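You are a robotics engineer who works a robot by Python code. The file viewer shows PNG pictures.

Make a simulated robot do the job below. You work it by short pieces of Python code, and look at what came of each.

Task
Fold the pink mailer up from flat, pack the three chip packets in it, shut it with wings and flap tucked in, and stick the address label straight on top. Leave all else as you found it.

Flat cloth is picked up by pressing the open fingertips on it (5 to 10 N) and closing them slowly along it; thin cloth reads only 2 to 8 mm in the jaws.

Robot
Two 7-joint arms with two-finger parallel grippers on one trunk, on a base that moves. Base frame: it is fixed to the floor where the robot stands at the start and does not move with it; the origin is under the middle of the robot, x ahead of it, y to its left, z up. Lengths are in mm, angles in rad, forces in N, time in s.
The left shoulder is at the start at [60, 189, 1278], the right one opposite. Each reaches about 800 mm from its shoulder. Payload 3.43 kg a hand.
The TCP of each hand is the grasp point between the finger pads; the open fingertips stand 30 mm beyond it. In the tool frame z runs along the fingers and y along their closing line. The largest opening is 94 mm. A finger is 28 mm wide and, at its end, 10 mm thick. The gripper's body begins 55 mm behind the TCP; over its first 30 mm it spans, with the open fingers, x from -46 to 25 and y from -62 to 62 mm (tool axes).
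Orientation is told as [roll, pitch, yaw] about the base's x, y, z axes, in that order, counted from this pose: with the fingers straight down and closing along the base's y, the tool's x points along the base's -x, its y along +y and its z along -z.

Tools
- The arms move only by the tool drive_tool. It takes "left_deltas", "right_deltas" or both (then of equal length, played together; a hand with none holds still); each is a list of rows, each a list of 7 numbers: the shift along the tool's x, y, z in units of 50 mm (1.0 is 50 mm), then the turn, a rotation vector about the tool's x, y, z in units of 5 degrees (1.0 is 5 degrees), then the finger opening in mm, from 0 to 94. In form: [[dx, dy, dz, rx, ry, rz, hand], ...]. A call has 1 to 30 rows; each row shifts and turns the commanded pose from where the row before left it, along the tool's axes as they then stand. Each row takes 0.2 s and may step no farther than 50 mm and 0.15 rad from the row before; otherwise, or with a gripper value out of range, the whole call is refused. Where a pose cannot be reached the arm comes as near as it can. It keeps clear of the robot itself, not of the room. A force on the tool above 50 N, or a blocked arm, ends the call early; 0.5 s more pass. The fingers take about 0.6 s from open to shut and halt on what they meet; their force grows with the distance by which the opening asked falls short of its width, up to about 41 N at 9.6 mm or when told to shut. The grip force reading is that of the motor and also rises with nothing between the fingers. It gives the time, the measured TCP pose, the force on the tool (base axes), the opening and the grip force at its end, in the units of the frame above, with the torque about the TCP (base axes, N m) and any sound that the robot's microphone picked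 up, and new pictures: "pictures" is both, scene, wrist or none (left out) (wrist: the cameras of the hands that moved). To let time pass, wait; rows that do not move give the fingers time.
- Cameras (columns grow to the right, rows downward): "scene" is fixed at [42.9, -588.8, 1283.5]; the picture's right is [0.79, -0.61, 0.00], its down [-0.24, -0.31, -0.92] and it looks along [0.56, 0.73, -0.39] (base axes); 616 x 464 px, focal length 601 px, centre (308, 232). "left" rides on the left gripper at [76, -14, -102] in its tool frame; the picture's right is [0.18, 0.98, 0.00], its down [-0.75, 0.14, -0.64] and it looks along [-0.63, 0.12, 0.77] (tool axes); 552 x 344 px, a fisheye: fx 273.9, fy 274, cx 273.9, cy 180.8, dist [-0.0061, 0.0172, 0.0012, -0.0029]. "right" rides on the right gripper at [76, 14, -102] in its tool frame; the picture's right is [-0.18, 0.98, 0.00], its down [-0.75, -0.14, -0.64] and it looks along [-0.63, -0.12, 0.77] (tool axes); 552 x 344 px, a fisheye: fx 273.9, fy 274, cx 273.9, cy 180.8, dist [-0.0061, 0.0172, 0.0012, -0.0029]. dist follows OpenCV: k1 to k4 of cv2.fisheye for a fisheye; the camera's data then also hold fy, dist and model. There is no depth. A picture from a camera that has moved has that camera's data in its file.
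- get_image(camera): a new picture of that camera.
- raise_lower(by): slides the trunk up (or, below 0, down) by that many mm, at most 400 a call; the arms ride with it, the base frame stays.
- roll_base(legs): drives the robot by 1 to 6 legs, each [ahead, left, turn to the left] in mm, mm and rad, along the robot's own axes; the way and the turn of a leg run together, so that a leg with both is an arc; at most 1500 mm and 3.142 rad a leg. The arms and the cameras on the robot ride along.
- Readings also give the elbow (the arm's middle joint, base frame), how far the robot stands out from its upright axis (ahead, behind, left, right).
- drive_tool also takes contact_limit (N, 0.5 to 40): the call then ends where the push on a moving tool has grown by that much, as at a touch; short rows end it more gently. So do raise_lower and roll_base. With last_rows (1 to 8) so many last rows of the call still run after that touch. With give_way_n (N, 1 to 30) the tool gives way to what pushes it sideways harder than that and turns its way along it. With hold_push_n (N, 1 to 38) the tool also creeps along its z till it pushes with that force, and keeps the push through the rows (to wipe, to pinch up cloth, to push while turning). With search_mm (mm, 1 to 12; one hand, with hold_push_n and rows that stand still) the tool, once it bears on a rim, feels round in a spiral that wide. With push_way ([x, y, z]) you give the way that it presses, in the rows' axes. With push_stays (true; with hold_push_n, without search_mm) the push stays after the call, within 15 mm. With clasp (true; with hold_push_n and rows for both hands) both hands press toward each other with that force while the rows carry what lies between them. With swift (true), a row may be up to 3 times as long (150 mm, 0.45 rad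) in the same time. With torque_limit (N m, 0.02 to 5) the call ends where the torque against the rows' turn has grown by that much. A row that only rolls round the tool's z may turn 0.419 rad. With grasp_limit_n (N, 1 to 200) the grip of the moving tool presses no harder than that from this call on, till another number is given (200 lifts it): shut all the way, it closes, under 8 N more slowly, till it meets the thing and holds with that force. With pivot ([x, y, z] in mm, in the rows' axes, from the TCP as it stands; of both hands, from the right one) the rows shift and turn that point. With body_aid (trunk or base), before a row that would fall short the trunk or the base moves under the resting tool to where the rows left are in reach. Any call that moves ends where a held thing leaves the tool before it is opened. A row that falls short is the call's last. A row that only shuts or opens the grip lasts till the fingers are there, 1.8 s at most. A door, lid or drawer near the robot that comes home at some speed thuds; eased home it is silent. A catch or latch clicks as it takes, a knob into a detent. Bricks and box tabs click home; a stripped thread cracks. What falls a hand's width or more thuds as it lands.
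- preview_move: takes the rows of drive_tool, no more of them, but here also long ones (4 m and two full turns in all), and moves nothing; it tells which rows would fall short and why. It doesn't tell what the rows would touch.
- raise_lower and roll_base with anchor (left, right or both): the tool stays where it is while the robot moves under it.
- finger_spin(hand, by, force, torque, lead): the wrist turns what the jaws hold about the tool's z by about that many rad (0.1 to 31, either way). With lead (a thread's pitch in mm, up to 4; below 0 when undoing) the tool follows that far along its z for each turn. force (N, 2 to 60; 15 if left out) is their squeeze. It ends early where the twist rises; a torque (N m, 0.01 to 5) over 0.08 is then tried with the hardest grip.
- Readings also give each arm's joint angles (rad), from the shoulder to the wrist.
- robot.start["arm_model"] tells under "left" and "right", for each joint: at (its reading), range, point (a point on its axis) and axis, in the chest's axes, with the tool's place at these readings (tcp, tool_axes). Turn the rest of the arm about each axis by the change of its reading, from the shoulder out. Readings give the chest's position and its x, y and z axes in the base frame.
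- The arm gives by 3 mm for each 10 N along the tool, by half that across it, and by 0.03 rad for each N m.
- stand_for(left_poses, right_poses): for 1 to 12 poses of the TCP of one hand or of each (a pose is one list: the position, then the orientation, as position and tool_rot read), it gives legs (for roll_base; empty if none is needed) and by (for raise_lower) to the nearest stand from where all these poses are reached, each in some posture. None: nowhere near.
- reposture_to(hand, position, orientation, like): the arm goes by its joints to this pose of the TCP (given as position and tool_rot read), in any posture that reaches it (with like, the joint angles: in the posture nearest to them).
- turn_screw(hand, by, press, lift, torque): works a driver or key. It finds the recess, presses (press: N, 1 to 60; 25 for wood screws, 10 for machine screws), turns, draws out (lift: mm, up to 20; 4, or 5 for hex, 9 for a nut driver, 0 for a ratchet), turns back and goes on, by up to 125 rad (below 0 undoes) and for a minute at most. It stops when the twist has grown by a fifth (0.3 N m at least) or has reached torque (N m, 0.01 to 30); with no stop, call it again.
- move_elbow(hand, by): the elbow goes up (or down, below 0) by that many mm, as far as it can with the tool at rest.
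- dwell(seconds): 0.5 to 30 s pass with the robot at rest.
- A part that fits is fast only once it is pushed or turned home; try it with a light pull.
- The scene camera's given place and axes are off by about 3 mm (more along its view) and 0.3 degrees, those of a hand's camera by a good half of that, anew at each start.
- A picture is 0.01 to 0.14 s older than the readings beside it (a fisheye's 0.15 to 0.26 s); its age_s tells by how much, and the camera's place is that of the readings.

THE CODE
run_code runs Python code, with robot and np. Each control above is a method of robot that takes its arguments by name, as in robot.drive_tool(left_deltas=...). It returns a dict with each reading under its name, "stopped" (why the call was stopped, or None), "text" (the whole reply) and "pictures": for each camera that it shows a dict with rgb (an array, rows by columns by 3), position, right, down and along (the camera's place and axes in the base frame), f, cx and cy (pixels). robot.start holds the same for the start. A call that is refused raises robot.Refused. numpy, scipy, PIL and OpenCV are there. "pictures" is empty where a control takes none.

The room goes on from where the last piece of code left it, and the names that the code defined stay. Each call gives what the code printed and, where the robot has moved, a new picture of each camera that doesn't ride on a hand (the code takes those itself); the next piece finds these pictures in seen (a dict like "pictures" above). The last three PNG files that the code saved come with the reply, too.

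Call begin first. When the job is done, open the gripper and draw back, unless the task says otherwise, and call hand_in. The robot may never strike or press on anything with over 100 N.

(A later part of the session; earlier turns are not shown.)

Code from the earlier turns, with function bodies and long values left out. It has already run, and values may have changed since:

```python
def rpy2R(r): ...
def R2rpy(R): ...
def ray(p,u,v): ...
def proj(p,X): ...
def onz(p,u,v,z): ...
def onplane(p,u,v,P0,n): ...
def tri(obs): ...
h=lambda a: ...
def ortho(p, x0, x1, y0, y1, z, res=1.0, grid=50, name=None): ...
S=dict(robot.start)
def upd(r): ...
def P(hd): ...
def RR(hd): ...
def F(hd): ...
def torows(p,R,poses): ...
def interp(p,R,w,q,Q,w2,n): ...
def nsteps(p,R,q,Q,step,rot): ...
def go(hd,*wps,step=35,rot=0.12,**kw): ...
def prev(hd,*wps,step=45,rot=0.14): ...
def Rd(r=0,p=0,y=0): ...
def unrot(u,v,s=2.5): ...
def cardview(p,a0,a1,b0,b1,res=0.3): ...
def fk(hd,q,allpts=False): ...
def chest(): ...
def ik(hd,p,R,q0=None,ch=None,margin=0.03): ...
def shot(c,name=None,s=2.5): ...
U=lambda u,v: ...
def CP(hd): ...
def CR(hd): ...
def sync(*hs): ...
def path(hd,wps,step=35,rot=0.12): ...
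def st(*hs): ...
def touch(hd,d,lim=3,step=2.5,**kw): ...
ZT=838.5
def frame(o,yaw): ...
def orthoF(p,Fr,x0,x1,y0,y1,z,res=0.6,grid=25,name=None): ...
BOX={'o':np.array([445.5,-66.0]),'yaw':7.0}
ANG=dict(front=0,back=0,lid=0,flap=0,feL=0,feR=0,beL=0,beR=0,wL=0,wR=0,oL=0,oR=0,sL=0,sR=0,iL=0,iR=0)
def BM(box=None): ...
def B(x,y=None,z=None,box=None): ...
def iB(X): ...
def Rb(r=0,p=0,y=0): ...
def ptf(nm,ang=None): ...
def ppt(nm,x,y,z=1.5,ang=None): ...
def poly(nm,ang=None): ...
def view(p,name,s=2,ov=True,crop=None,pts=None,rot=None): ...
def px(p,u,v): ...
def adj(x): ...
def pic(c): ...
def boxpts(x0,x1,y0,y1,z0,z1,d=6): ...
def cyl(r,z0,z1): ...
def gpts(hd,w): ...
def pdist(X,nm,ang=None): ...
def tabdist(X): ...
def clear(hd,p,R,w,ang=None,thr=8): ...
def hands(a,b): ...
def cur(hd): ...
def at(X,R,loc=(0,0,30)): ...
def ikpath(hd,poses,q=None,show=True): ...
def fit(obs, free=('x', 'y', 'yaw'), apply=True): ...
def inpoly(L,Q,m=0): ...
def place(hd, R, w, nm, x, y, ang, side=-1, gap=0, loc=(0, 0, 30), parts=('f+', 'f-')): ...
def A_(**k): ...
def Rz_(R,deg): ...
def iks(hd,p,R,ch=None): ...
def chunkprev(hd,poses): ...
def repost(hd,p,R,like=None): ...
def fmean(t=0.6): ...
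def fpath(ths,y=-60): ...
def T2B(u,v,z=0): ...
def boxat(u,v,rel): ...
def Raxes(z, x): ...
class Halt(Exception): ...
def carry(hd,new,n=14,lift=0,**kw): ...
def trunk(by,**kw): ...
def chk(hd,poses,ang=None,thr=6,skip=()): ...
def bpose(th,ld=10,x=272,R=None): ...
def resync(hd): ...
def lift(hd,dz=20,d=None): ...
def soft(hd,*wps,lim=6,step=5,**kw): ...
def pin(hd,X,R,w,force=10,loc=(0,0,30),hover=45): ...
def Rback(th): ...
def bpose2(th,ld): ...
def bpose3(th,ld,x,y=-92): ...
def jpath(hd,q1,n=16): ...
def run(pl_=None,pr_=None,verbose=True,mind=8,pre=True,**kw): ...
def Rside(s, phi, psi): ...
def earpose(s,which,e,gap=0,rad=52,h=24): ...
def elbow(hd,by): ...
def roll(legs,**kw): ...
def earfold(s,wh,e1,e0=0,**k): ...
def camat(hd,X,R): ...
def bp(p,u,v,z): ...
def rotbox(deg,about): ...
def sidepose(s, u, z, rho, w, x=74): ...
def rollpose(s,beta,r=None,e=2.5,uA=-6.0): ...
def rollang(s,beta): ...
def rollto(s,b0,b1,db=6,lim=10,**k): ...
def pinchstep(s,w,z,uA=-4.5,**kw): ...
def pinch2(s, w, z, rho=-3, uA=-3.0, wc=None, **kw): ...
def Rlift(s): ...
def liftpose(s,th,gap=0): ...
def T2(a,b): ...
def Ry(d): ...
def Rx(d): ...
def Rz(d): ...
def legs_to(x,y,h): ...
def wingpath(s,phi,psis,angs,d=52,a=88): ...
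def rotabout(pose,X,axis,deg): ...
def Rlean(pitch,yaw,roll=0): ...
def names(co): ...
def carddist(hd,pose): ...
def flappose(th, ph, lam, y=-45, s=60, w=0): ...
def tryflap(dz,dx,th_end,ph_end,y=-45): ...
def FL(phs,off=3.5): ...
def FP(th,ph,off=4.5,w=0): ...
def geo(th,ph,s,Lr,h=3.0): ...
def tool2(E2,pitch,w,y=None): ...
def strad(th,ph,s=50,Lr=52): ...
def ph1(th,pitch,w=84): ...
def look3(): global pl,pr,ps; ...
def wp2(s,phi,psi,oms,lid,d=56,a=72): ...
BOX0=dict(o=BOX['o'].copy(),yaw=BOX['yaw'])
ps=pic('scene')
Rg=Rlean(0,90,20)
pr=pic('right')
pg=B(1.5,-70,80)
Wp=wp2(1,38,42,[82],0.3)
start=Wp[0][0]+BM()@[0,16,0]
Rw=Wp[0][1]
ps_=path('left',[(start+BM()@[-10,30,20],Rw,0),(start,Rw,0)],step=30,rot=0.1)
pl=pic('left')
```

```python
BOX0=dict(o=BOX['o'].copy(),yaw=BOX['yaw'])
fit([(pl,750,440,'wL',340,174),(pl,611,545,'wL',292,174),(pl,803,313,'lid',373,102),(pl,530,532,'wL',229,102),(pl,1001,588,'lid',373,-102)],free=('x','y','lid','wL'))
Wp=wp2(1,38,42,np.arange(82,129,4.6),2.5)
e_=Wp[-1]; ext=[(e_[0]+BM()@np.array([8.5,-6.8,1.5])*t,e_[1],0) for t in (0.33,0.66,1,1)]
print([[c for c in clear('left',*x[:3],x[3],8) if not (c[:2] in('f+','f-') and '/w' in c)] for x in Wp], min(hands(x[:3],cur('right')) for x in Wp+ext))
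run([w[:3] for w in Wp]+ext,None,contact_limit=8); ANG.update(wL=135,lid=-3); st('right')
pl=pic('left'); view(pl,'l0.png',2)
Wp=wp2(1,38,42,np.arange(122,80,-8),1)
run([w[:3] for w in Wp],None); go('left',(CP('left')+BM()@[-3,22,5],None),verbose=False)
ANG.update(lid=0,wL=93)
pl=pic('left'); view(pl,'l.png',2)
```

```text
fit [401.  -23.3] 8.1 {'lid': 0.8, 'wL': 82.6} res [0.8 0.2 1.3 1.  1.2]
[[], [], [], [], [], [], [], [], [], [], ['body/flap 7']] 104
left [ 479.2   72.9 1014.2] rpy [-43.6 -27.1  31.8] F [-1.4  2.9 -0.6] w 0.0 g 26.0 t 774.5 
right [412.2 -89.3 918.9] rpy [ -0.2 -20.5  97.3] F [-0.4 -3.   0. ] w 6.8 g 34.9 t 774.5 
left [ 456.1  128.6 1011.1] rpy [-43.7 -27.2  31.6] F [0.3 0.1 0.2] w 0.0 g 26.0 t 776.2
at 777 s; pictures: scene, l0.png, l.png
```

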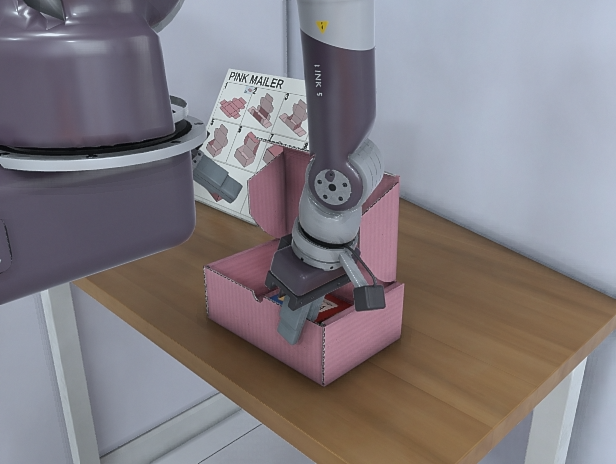

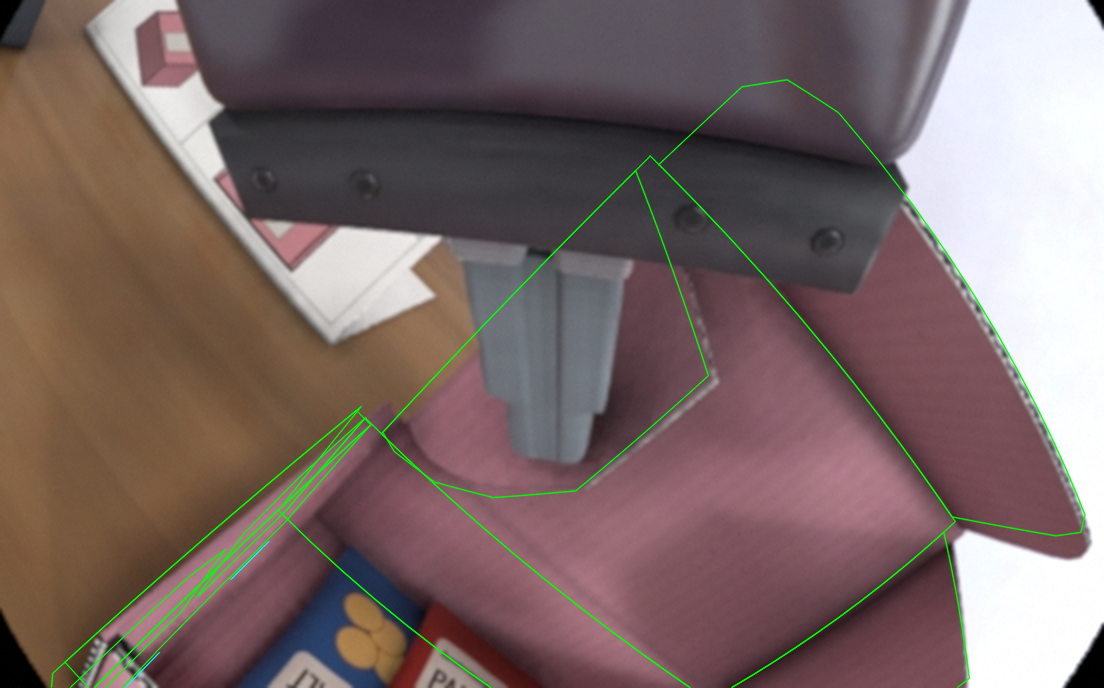

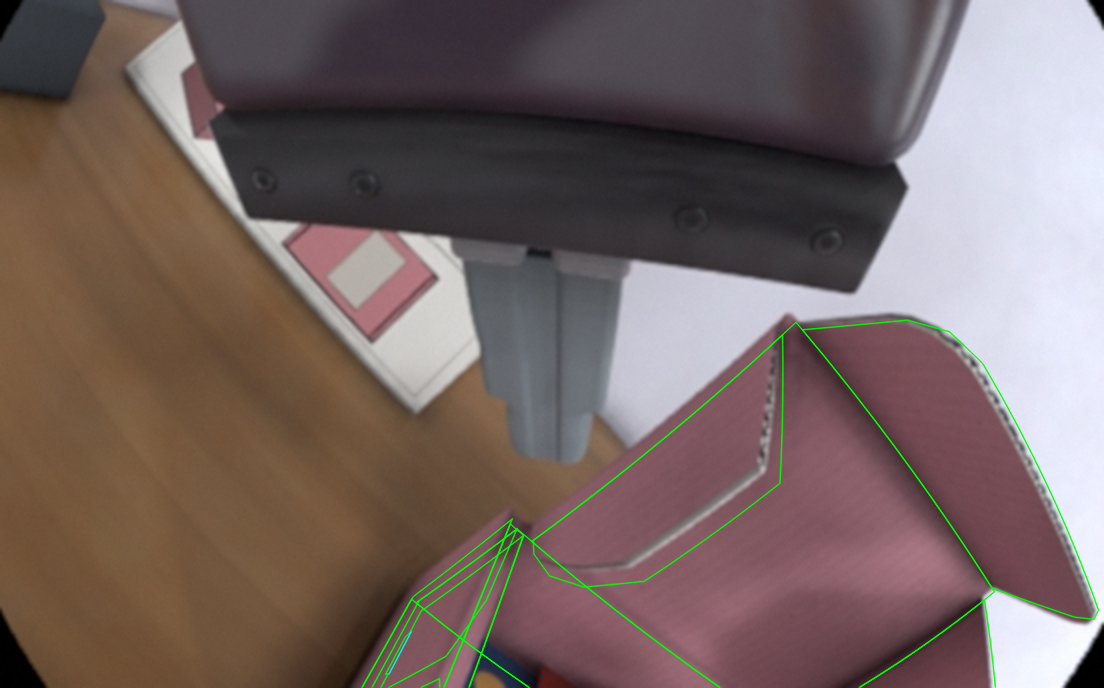

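```python
fit([(pl,762,470,'wL',340,174),(pl,629,565,'wL',292,174),(pl,791,316,'lid',373,102),(pl,531,533,'wL',229,102),(pl,991,589,'lid',373,-102)],free=('x','y','lid','wL'))
```

```text
fit [404.2 -20.8] 8.1 {'lid': 0.8, 'wL': 90.2} res [0.3 0.5 0.4 0.2 0.6]
at 777 s; pictures: none, as the robot has not moved
```

```python
BOX['o']=np.array([401.,-23.3])
Wp=wp2(1,38,42,np.arange(92,129,6),2.5); e_=Wp[-1]
ext=[(e_[0]+BM()@np.array([8.5,-6.8,1.5])*t,e_[1],0) for t in (0.5,1,1.3,1.6,1.6)]
run([w[:3] for w in Wp]+ext,None,contact_limit=8); st('right')
Wp=wp2(1,38,42,np.arange(122,80,-8),1)
run([w[:3] for w in Wp],None); go('left',(CP('left')+BM()@[-3,22,5],None),verbose=False)
BOX['o']=np.array([404.2,-20.8]); ANG.update(lid=0.8,wL=93)
pl=pic('left'); view(pl,'l.png',2)
```

```text
left [ 487.    69.8 1016.3] rpy [-43.7 -27.1  31.7] F [-0.6  3.9 -0.3] w 0.0 g 25.3 t 781.2 
right [411.6 -89.9 918.5] rpy [ -0.2 -20.4  97.2] F [ 0.8 -3.2  0.3] w 6.8 g 35.4 t 781.2 
left [ 454.9  125.  1010.7] rpy [-43.7 -27.2  31.5] F [-0.6  0.6 -0.3] w 0.0 g 25.9 t 783.0
at 784 s; pictures: scene, l.png
```

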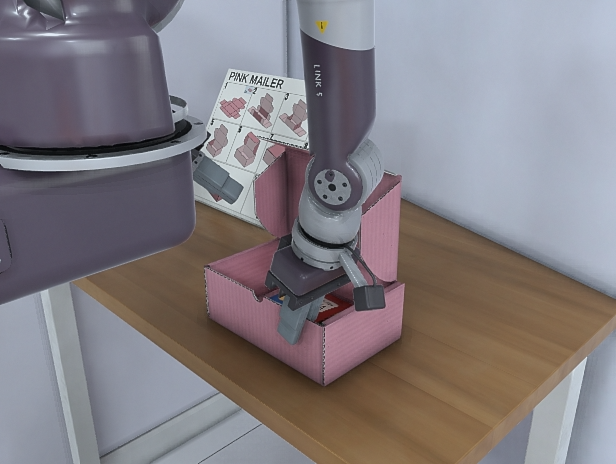

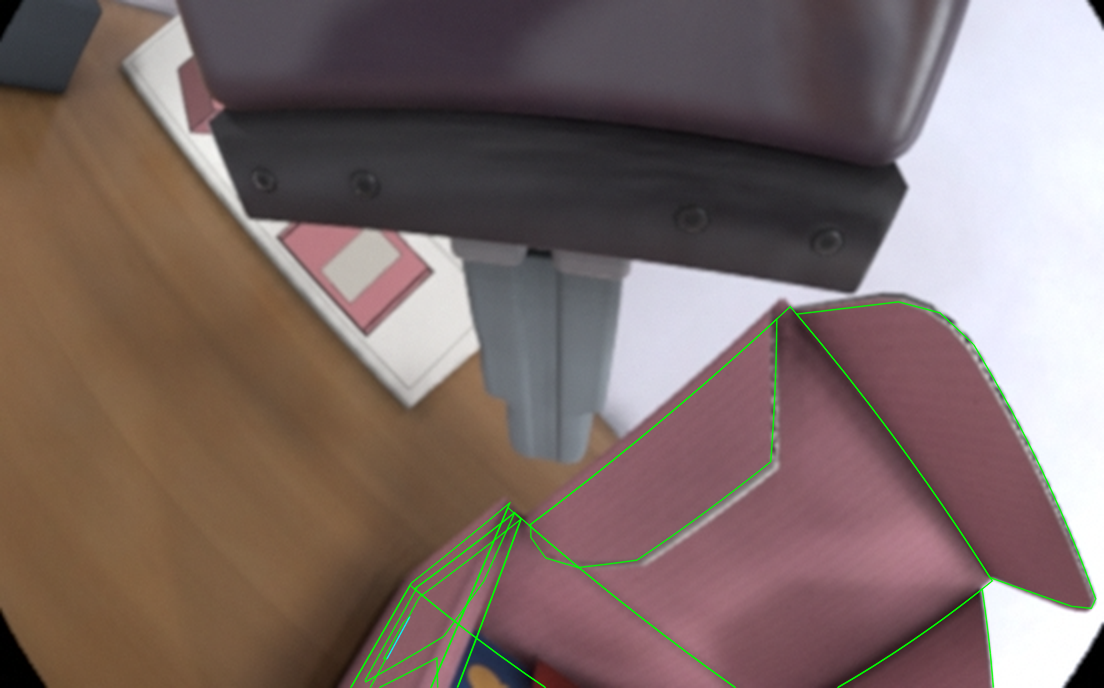

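```python
ANG.update(wL=96,lid=-0.3)
go('left',(B(15,200,190),Rside(1,30,10),60),(B(15,200,170),Rlean(0,-88,-34),94),rot=0.1,verbose=False)
go('right',(None,None,30),(None,None,30),grasp_limit_n=200,verbose=False)
go('right',(CP('right')-CR('right')[:,2]*70,None,30),(B(-10,-140,260),Rlean(-5,90,15),60),step=20,verbose=False)
print(S['chest position'])
if S['chest position'][2]<1320: trunk(1335-S['chest position'][2],anchor='left')
ps_=path('right',[(B(40,-90,335),Rlean(-6,90),84),(B(150,-15,325),Rlean(-2,90),84)],step=25)
chk('right',ps_,thr=10); run(None,ps_); print(S['right_joint angles'],S['left_joint angles'])
look3()
```

```text
[74.3, -55.2, 1315.8]
[75.6, -53.7, 1331.0] None
left [ 390.8  179.1 1008.8] rpy [ -1.3 -34.  -79.4] F [-0.9  0.3  0.3] w 94.0 g 0.2 t 792.5 
right [ 416.7 -160.6 1115.6] rpy [ -5.  -15.3  99.2] F [-0.3 -0.7 -0.3] w 59.7 g 0.0 t 792.5 
right rows 10 near: []
right [ 552.   -13.2 1164.7] rpy [-2.3  0.4 98.1] F [-0.3  0.1  0.1] w 84.1 g 0.1 t 795.1 
[-0.391, 0.613, 0.223, 1.545, -0.028, 0.724, -1.178] [0.401, 0.398, 1.203, 1.358, 0.974, 0.679, -2.836]
at 795 s; pictures: scene, r.png, l.png, s.png
```

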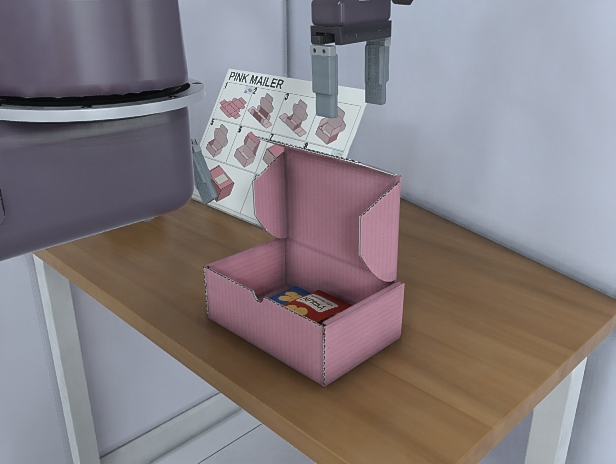

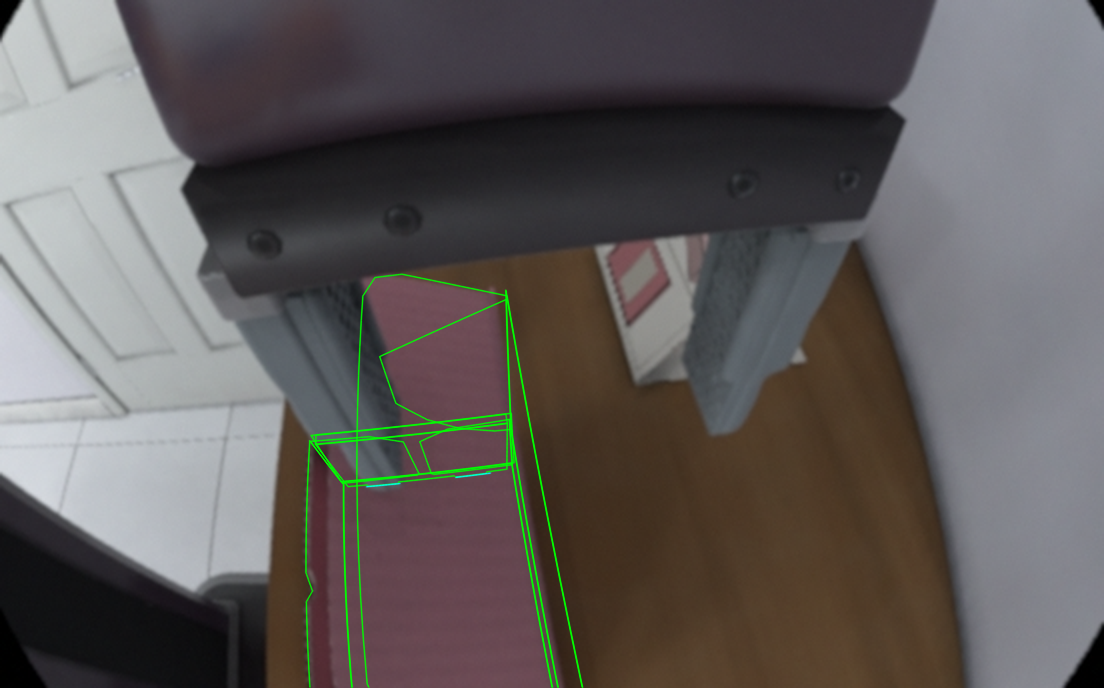

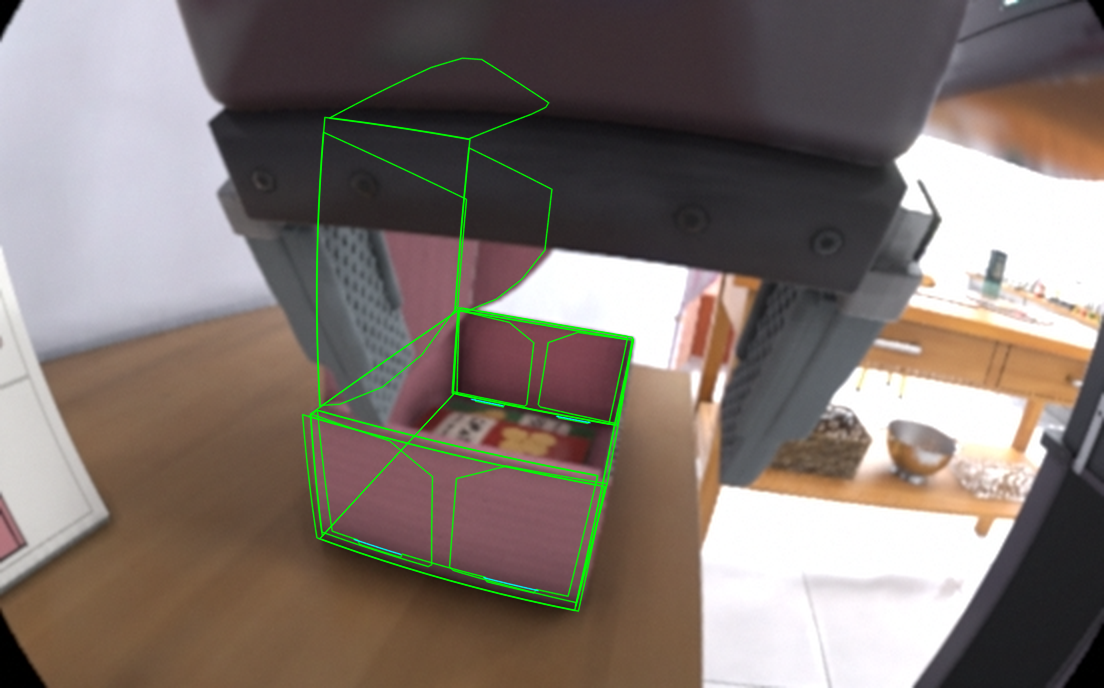

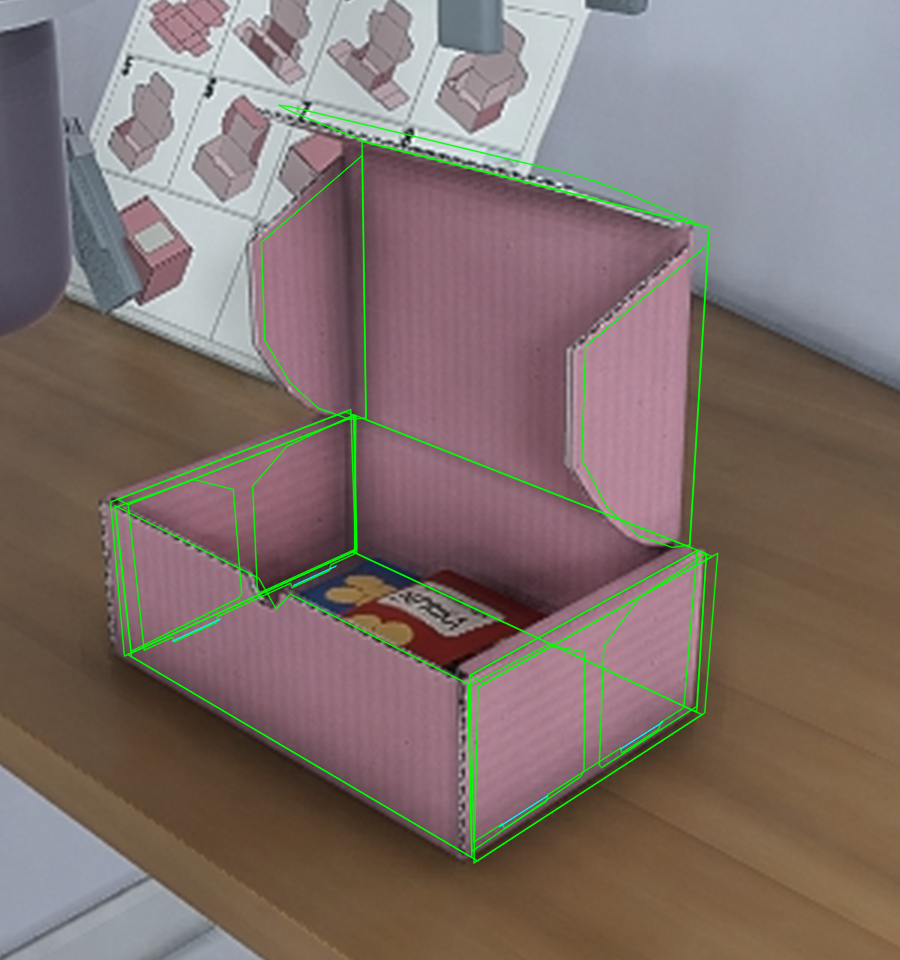

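```python
BOX['o']=np.array([402.5,-17.]); fit([(pr,493,289,'lid',373,102),(ps,690,228,'lid',373,-102),(ps,570,350,'wR',340,-174)],free=('lid',))
SS,LR=47,56
def ph1(th,pitch,w=84):
    ph=np.interp(th,[2,12,25,38],[64.5,68,75,82]); E2=geo(th,ph,SS,LR)[0]
    slope=np.radians(90-(th+ph)+pitch*1.0)
    if slope>0: E2=E2+np.array([5,5*np.tan(slope)])*min(1,slope/0.15)
    return tool2(E2,pitch,w),A_(lid=th,flap=ph)
P1=[ph1(th,np.interp(th,[2,10,38],[2,0,-13])) for th in np.arange(2,39,2.)]
x0=P1[0][0]
go('right',(x0[0]+[0,0,18],x0[1],84),verbose=False)
go('right',x0,step=6,contact_limit=5,verbose=False)
run(None,[x[0] for x in P1[1:15]],contact_limit=6); ANG.update(lid=P1[14][1]['lid'],flap=P1[14][1]['flap']); print(ANG['lid'],ANG['flap'])
look3()
```

```text
fit [402.5 -17. ] 8.1 {'lid': 1.6} res [1.8 0.8 0.8]
right [ 480.5  -21.9 1060.6] rpy [ 9.6  0.1 98.4] F [ 0.3 -1.6  1. ] w 84.1 g 0.1 t 801.5 
30.0 77.6923076923077
at 801 s; pictures: scene, r.png, l.png, s.png
```

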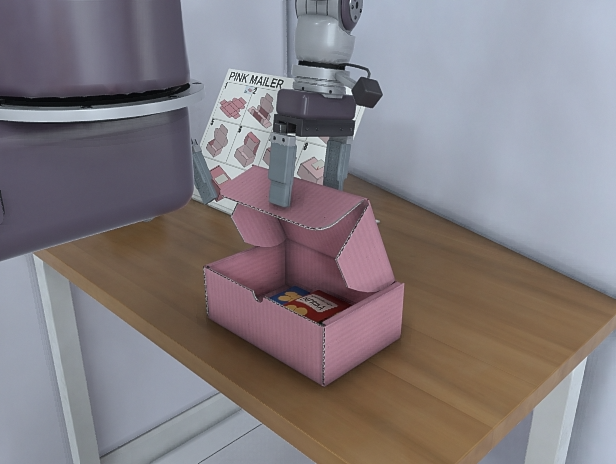

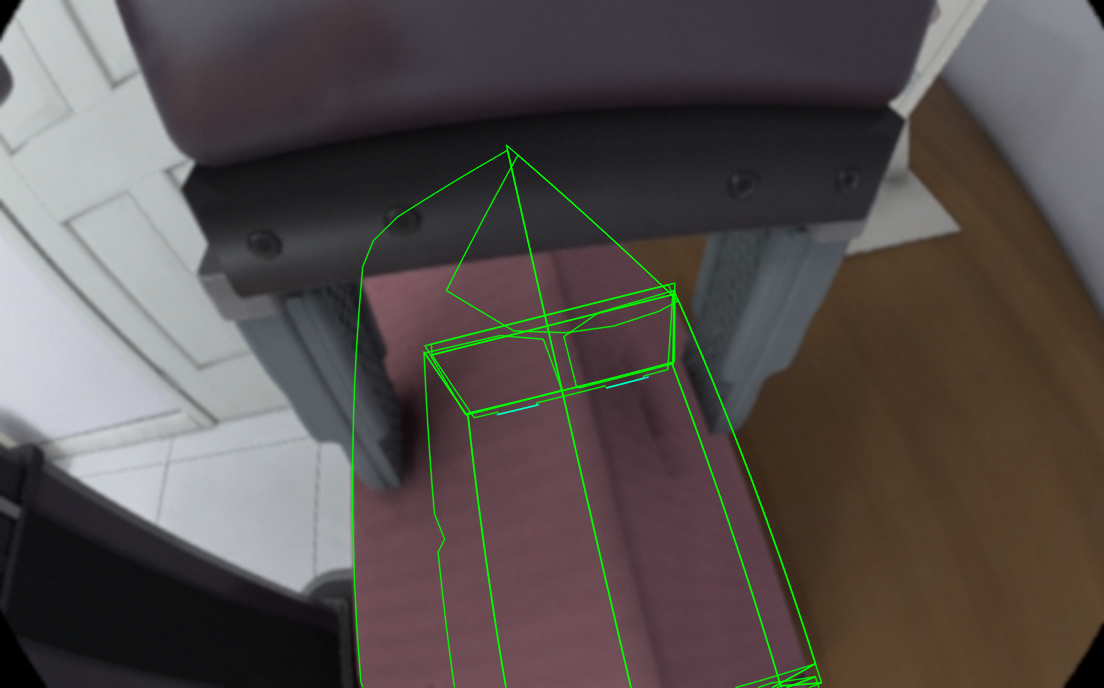

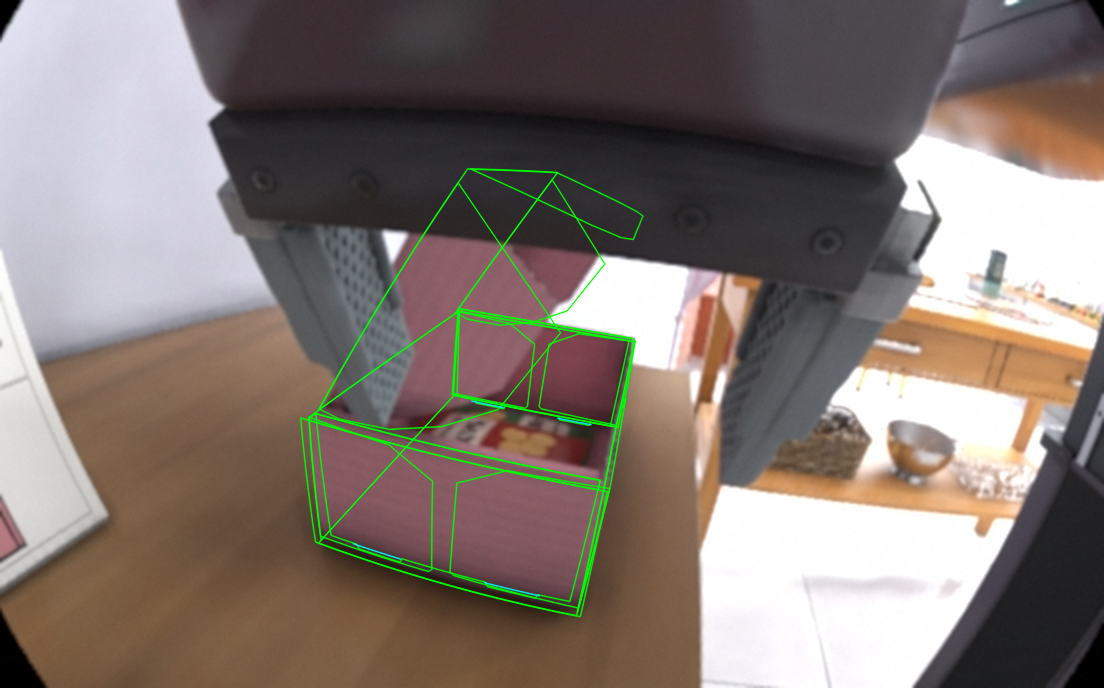

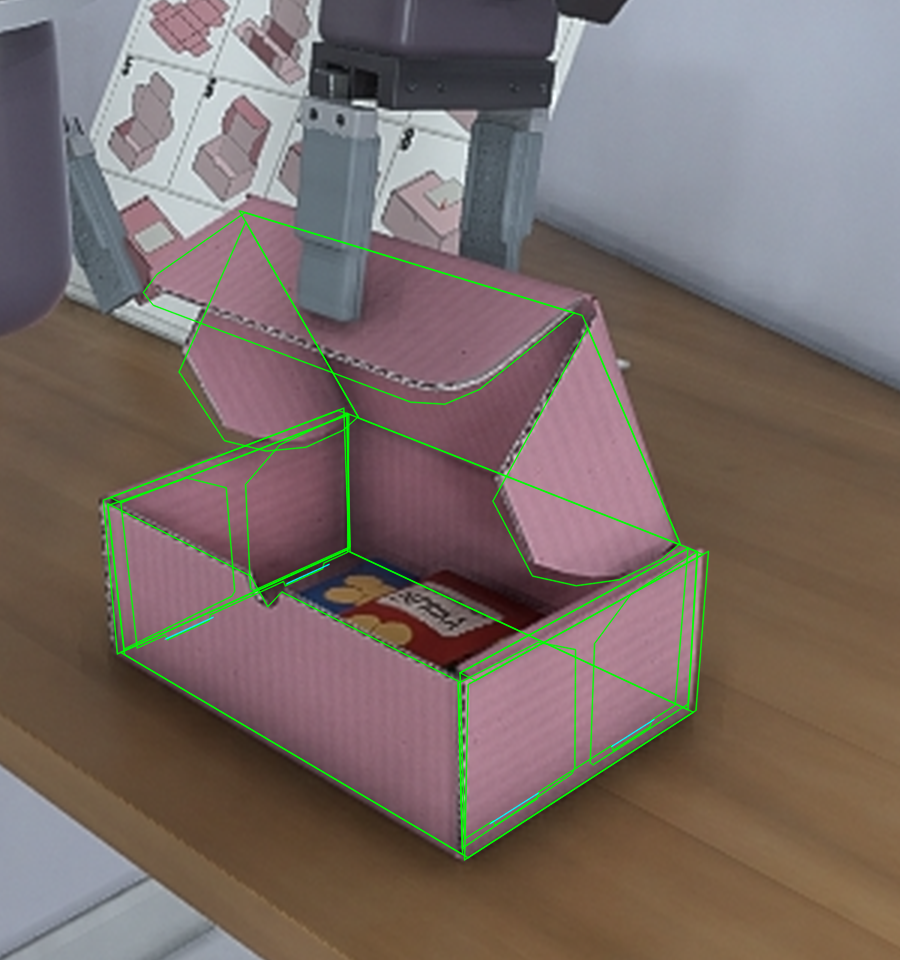

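```python
run(None,[x[0] for x in P1[15:]],contact_limit=6)
KEY=np.array([(38,82),(43,87),(47,92),(51,98),(54,103),(57,107),(62,108),(66,107)])
for th in (38,41,43,45,47,49,51,53,55,57,60,62,66):
    E2,E1,T_,Ft=geo(th,np.interp(th,*KEY.T),SS,LR); d=E1-E2
    print(th,'w',np.linalg.norm(d).round(1),'pitch',np.degrees(np.arctan2(d[1],d[0])).round(1),'tip',Ft.round(1),end=' | ')
def stradw(th,ph,w,s=None):
    # front finger on the flap at s, rear finger on the lid wherever the opening w puts it
    s=SS if s is None else s
    from scipy.optimize import brentq
    Lr=brentq(lambda L_: np.linalg.norm(np.subtract(*geo(th,ph,s,L_)[:2]))-w,20,140)
    return strad(th,ph,s,Lr)[:2]+(w,)
seq=[(39,84),(40,84),(41,80),(42,80),(43,80),(44,80),(45,80),(46,76),(47,76)]
P2=[stradw(th,np.interp(th,*KEY.T),w) for th,w in seq]
run(None,P2,contact_limit=7); ANG.update(lid=47,flap=92); print(S['right_joint angles'])
look3()
```

```text
right [ 468.6  -22.8 1036.9] rpy [13.1  0.  98.1] F [ 0.  -0.9  3.7] w 84.5 g 1.1 t 802.9 
38 w 81.9 pitch -15.1 tip [ -5.1 161. ] | 41 w 80.2 pitch -10.8 tip [ -6.8 149.8] | 43 w 79.1 pitch -8.0 tip [ -7.5 142.4] | 45 w 77.6 pitch -4.9 tip [ -7.3 134.6] | 47 w 76.1 pitch -1.9 tip [ -6.7 127. ] | 49 w 74.3 pitch 1.4 tip [ -5.1 119.2] | 51 w 72.4 pitch 4.6 tip [ -3.1 111.8] | 53 w 70.3 pitch 8.0 tip [ -0.2 104.6] | 55 w 68.3 pitch 11.2 tip [ 2.6 97.9] | 57 w 66.5 pitch 14.3 tip [ 5.4 91.8] | 60 w 66.1 pitch 17.5 tip [ 5.9 84.2] | 62 w 65.8 pitch 19.6 tip [ 6.4 79.2] | 66 w 66.5 pitch 23.3 tip [ 5.7 69.4] | right [ 449.4  -24.1 1016.3] rpy [ 2.1  0.1 97.7] F [-0.6 -0.6  2. ] w 75.9 g 1.3 t 805.1 
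[-0.489, 0.728, 0.471, 1.695, 0.052, 0.281, -1.148]
at 805 s; pictures: scene, r.png, l.png, s.png
```

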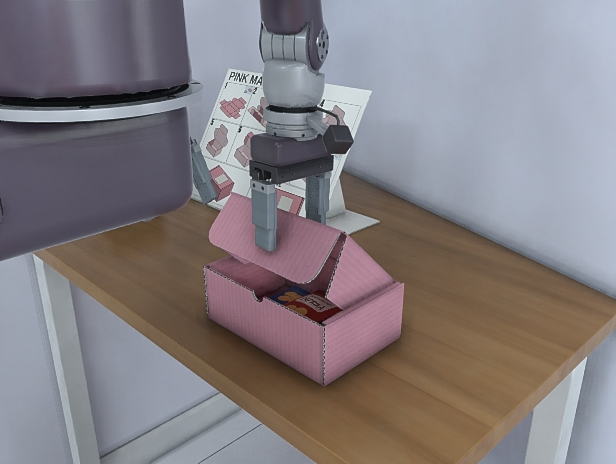

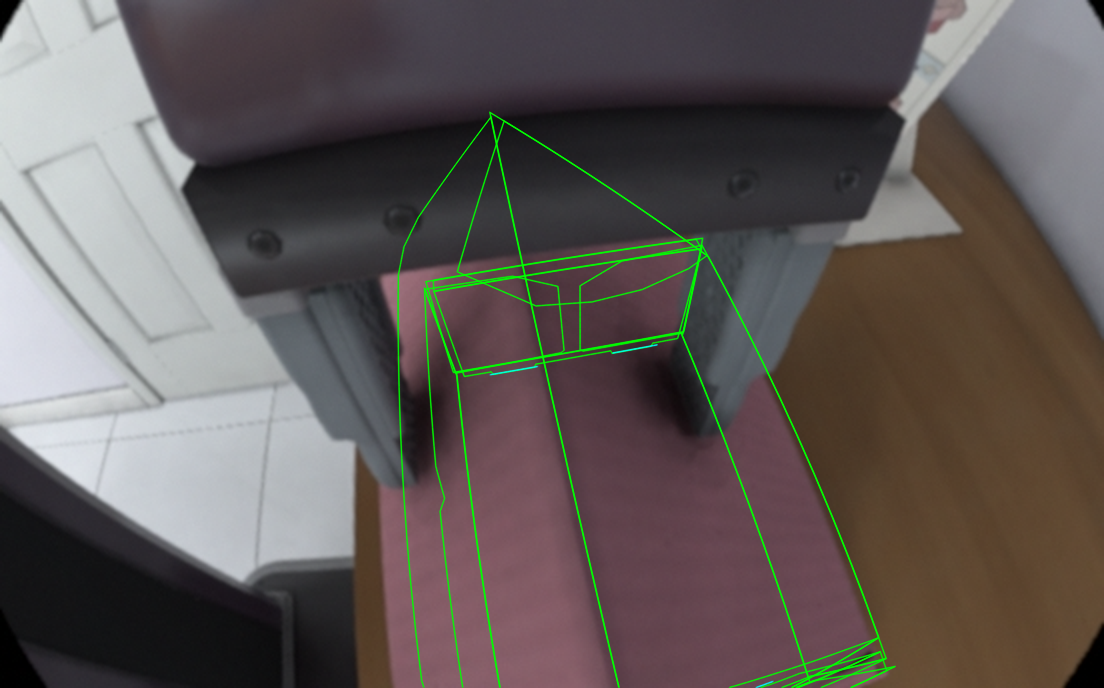

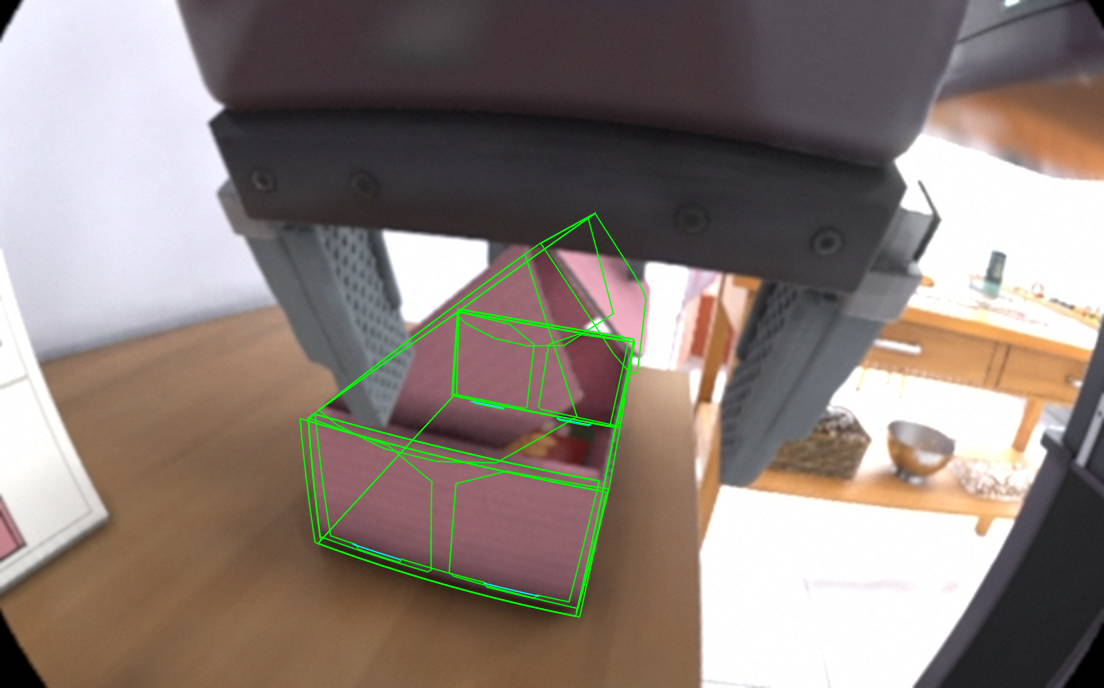

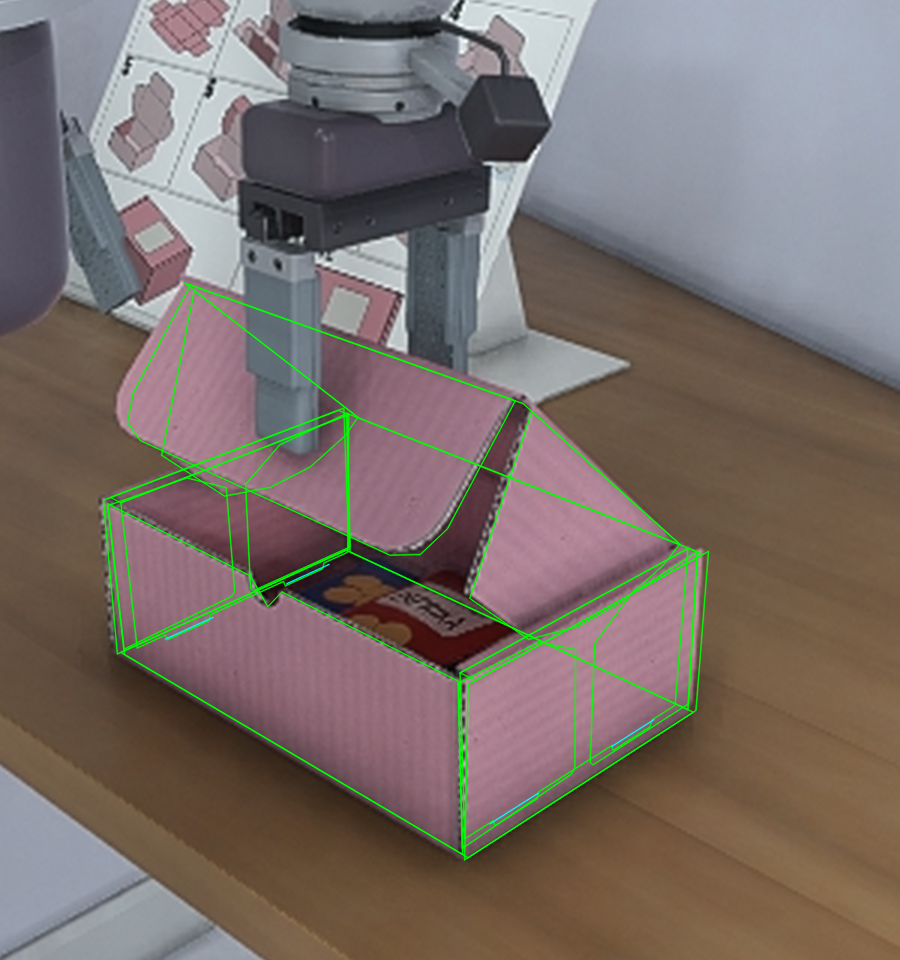

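```python
def phk(th): return np.interp(th,*KEY.T)+np.interp(th,[47,53],[0,3])
seq=[(47.7,76),(48.4,76),(49,72),(49.7,72),(50.4,72),(51,72),(51.7,72),(52.4,68),(53,68),(53.7,68),(54.4,68),(55,68)]
P3=[stradw(th,phk(th),w) for th,w in seq]
run(None,P3,contact_limit=8); ANG.update(lid=55,flap=phk(55)-3); print(S['right_joint angles'])
look3(); view(pl,'l.png',5,crop=(240,110,380,260)); 
```

```text
right [442.7 -26.1 997.7] rpy [-10.8  -0.1  98.3] F [ 0.5 -1.8  1.6] w 68.7 g 1.6 t 808.5 
[-0.559, 0.339, 1.206, 1.33, -0.757, 0.138, -0.29]
at 808 s; pictures: scene, r.png, s.png, l.png
```

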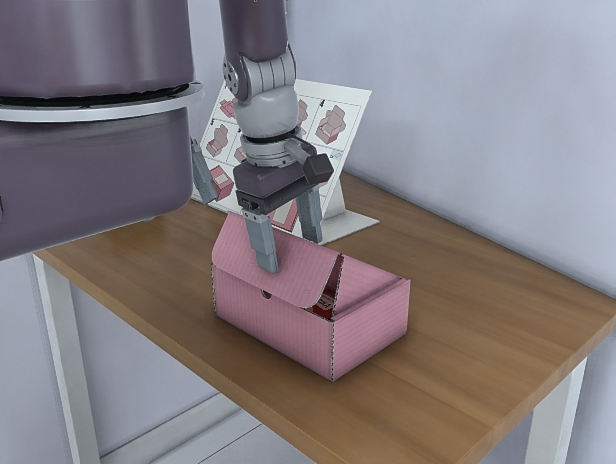

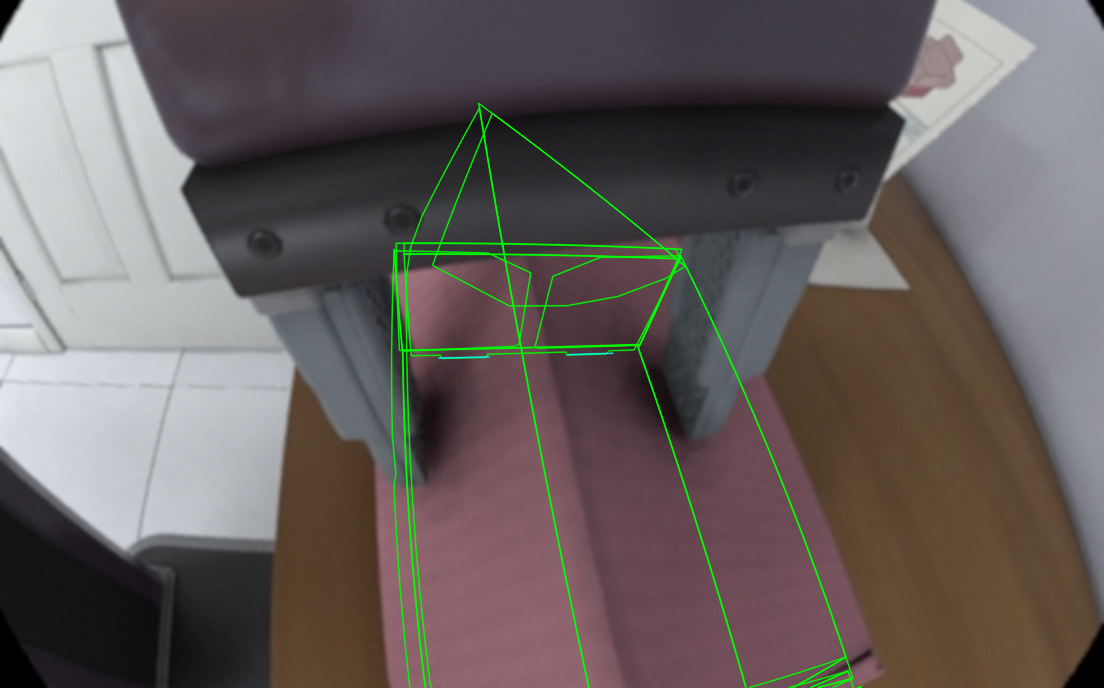

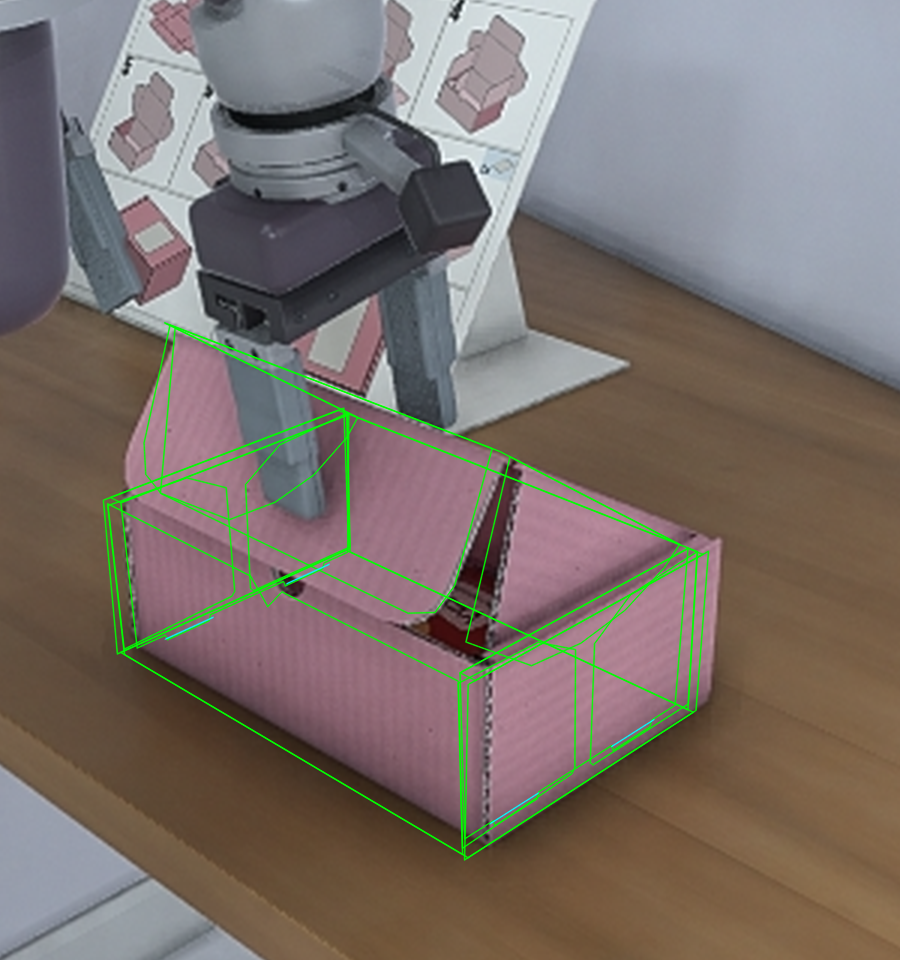

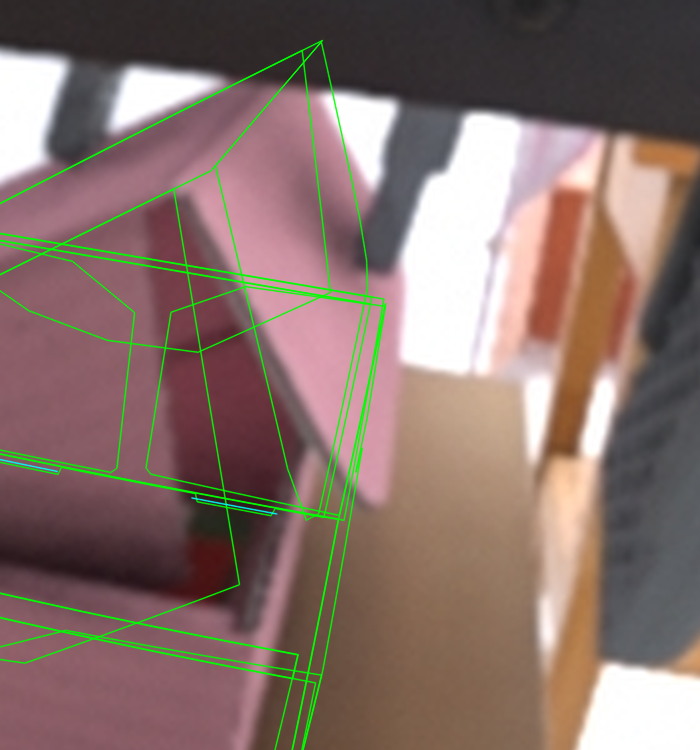

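```python
BOXP=dict(o=BOX['o'].copy(),yaw=BOX['yaw'])   # pose the closing path was planned for
fit([(ps,488,843,'base',0,-114,0),(ps,135,640,'base',0,114,0),(ps,488,662,'front',-81,-111,0),(ps,711,698,'base',148,-114,0),(ps,508,456,'lid',373,-102),(ps,400,624,'flap',446,-78),(pl,375,503,'flap',446,78),(pl,245,625,'front',-81,111,1.5)],free=('x','y','yaw','lid','flap'))
print(iB(np.r_[BOXP['o'],ZT]))
Rk=Rlean(0,-90,-15)
pk=B(148+1.5+10+22,0,88)
ps_=path('left',[(B(120,190,210),Rlean(0,-90,-22),0),(pk+BM()@[8,50,110],Rk,0),(pk+BM()@[0,15,55],Rk,0),(pk,Rk,0)],step=30)
chk('left',ps_,thr=12); ikpath('left',ps_); print(min(hands(x,cur('right')) for x in ps_), min(carddist('left',x) for x in ps_))
run(ps_,None); print(S['left_joint angles'],S['left_elbow'],S['right_elbow'])
pl=pic('left'); view(pl,'l.png',2)
```

```text
fit [416.3 -14.9] 8.9 {'lid': 58.7, 'flap': 85.1} res [2.5 3.8 2.6 1.  3.9 3.8 2.5 5.9]
[-14.    0.1   0. ]
left rows 16 near: []
left worst 0.0 last q [-0.28, 1.22, 0.53, 0.78, 0.46, 0.58, -1.64]
44 143
left [596.4  14.3 927. ] rpy [  0.  -14.8 -80.9] F [-1.   0.3 -0.1] w 0.3 g 11.6 t 812.1 
[-0.279, 1.201, 0.546, 0.782, 0.459, 0.578, -1.637] [405.3, 93.8, 1327.1] [320.6, -99.7, 1450.7]
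at 812 s; pictures: scene, l.png
```

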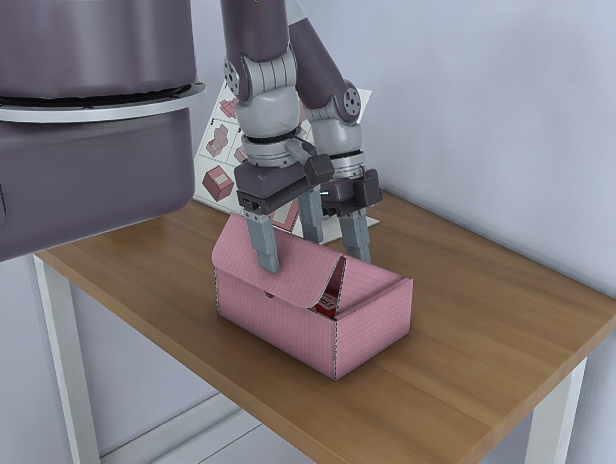

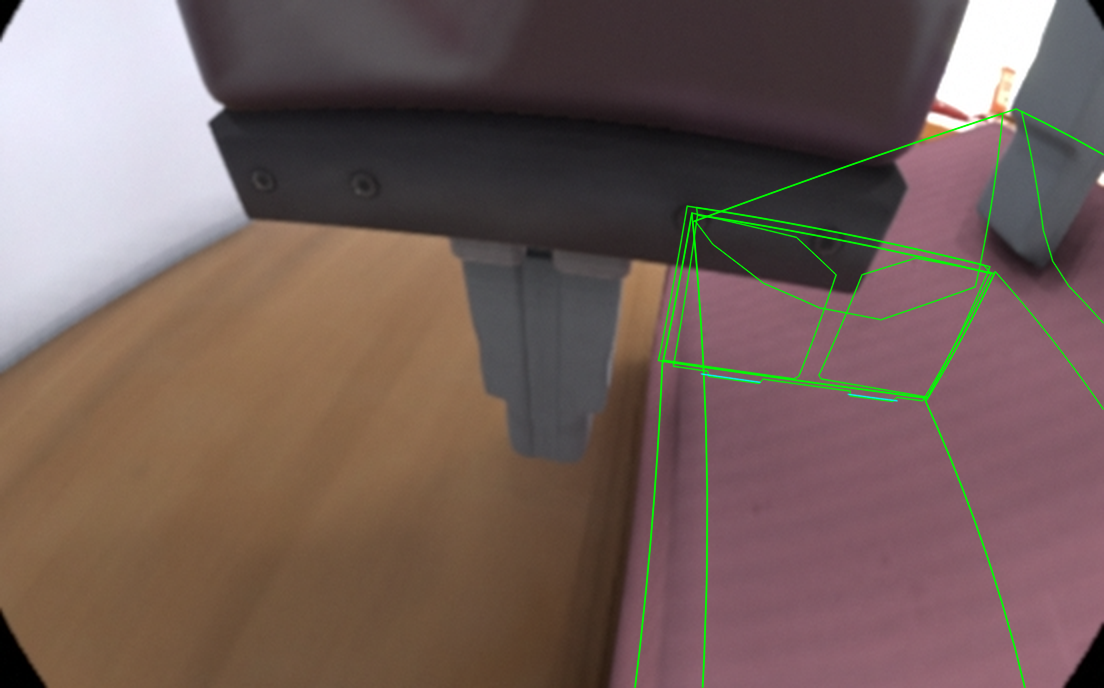

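```python
Xb=BM()[:,0]
go('left',(CP('left')-Xb*24,None),step=2.5,contact_limit=9); st('right')
ps=pic('scene'); view(ps,'s.png',4,ov=False,crop=(190,170,420,400))
pr=pic('right'); view(pr,'r.png',2,ov=False)
```

```text
left [574.5  10.2 928. ] rpy [  0.3 -14.8 -81.1] F [3.1 1.7 2.7] w 0.3 g 11.4 t 814.4 
right [441.4 -28.7 998.3] rpy [-10.6  -0.1  98.3] F [-2.2 -0.4  0.5] w 68.1 g 0.6 t 814.4
at 814 s; pictures: scene, s.png, r.png
```

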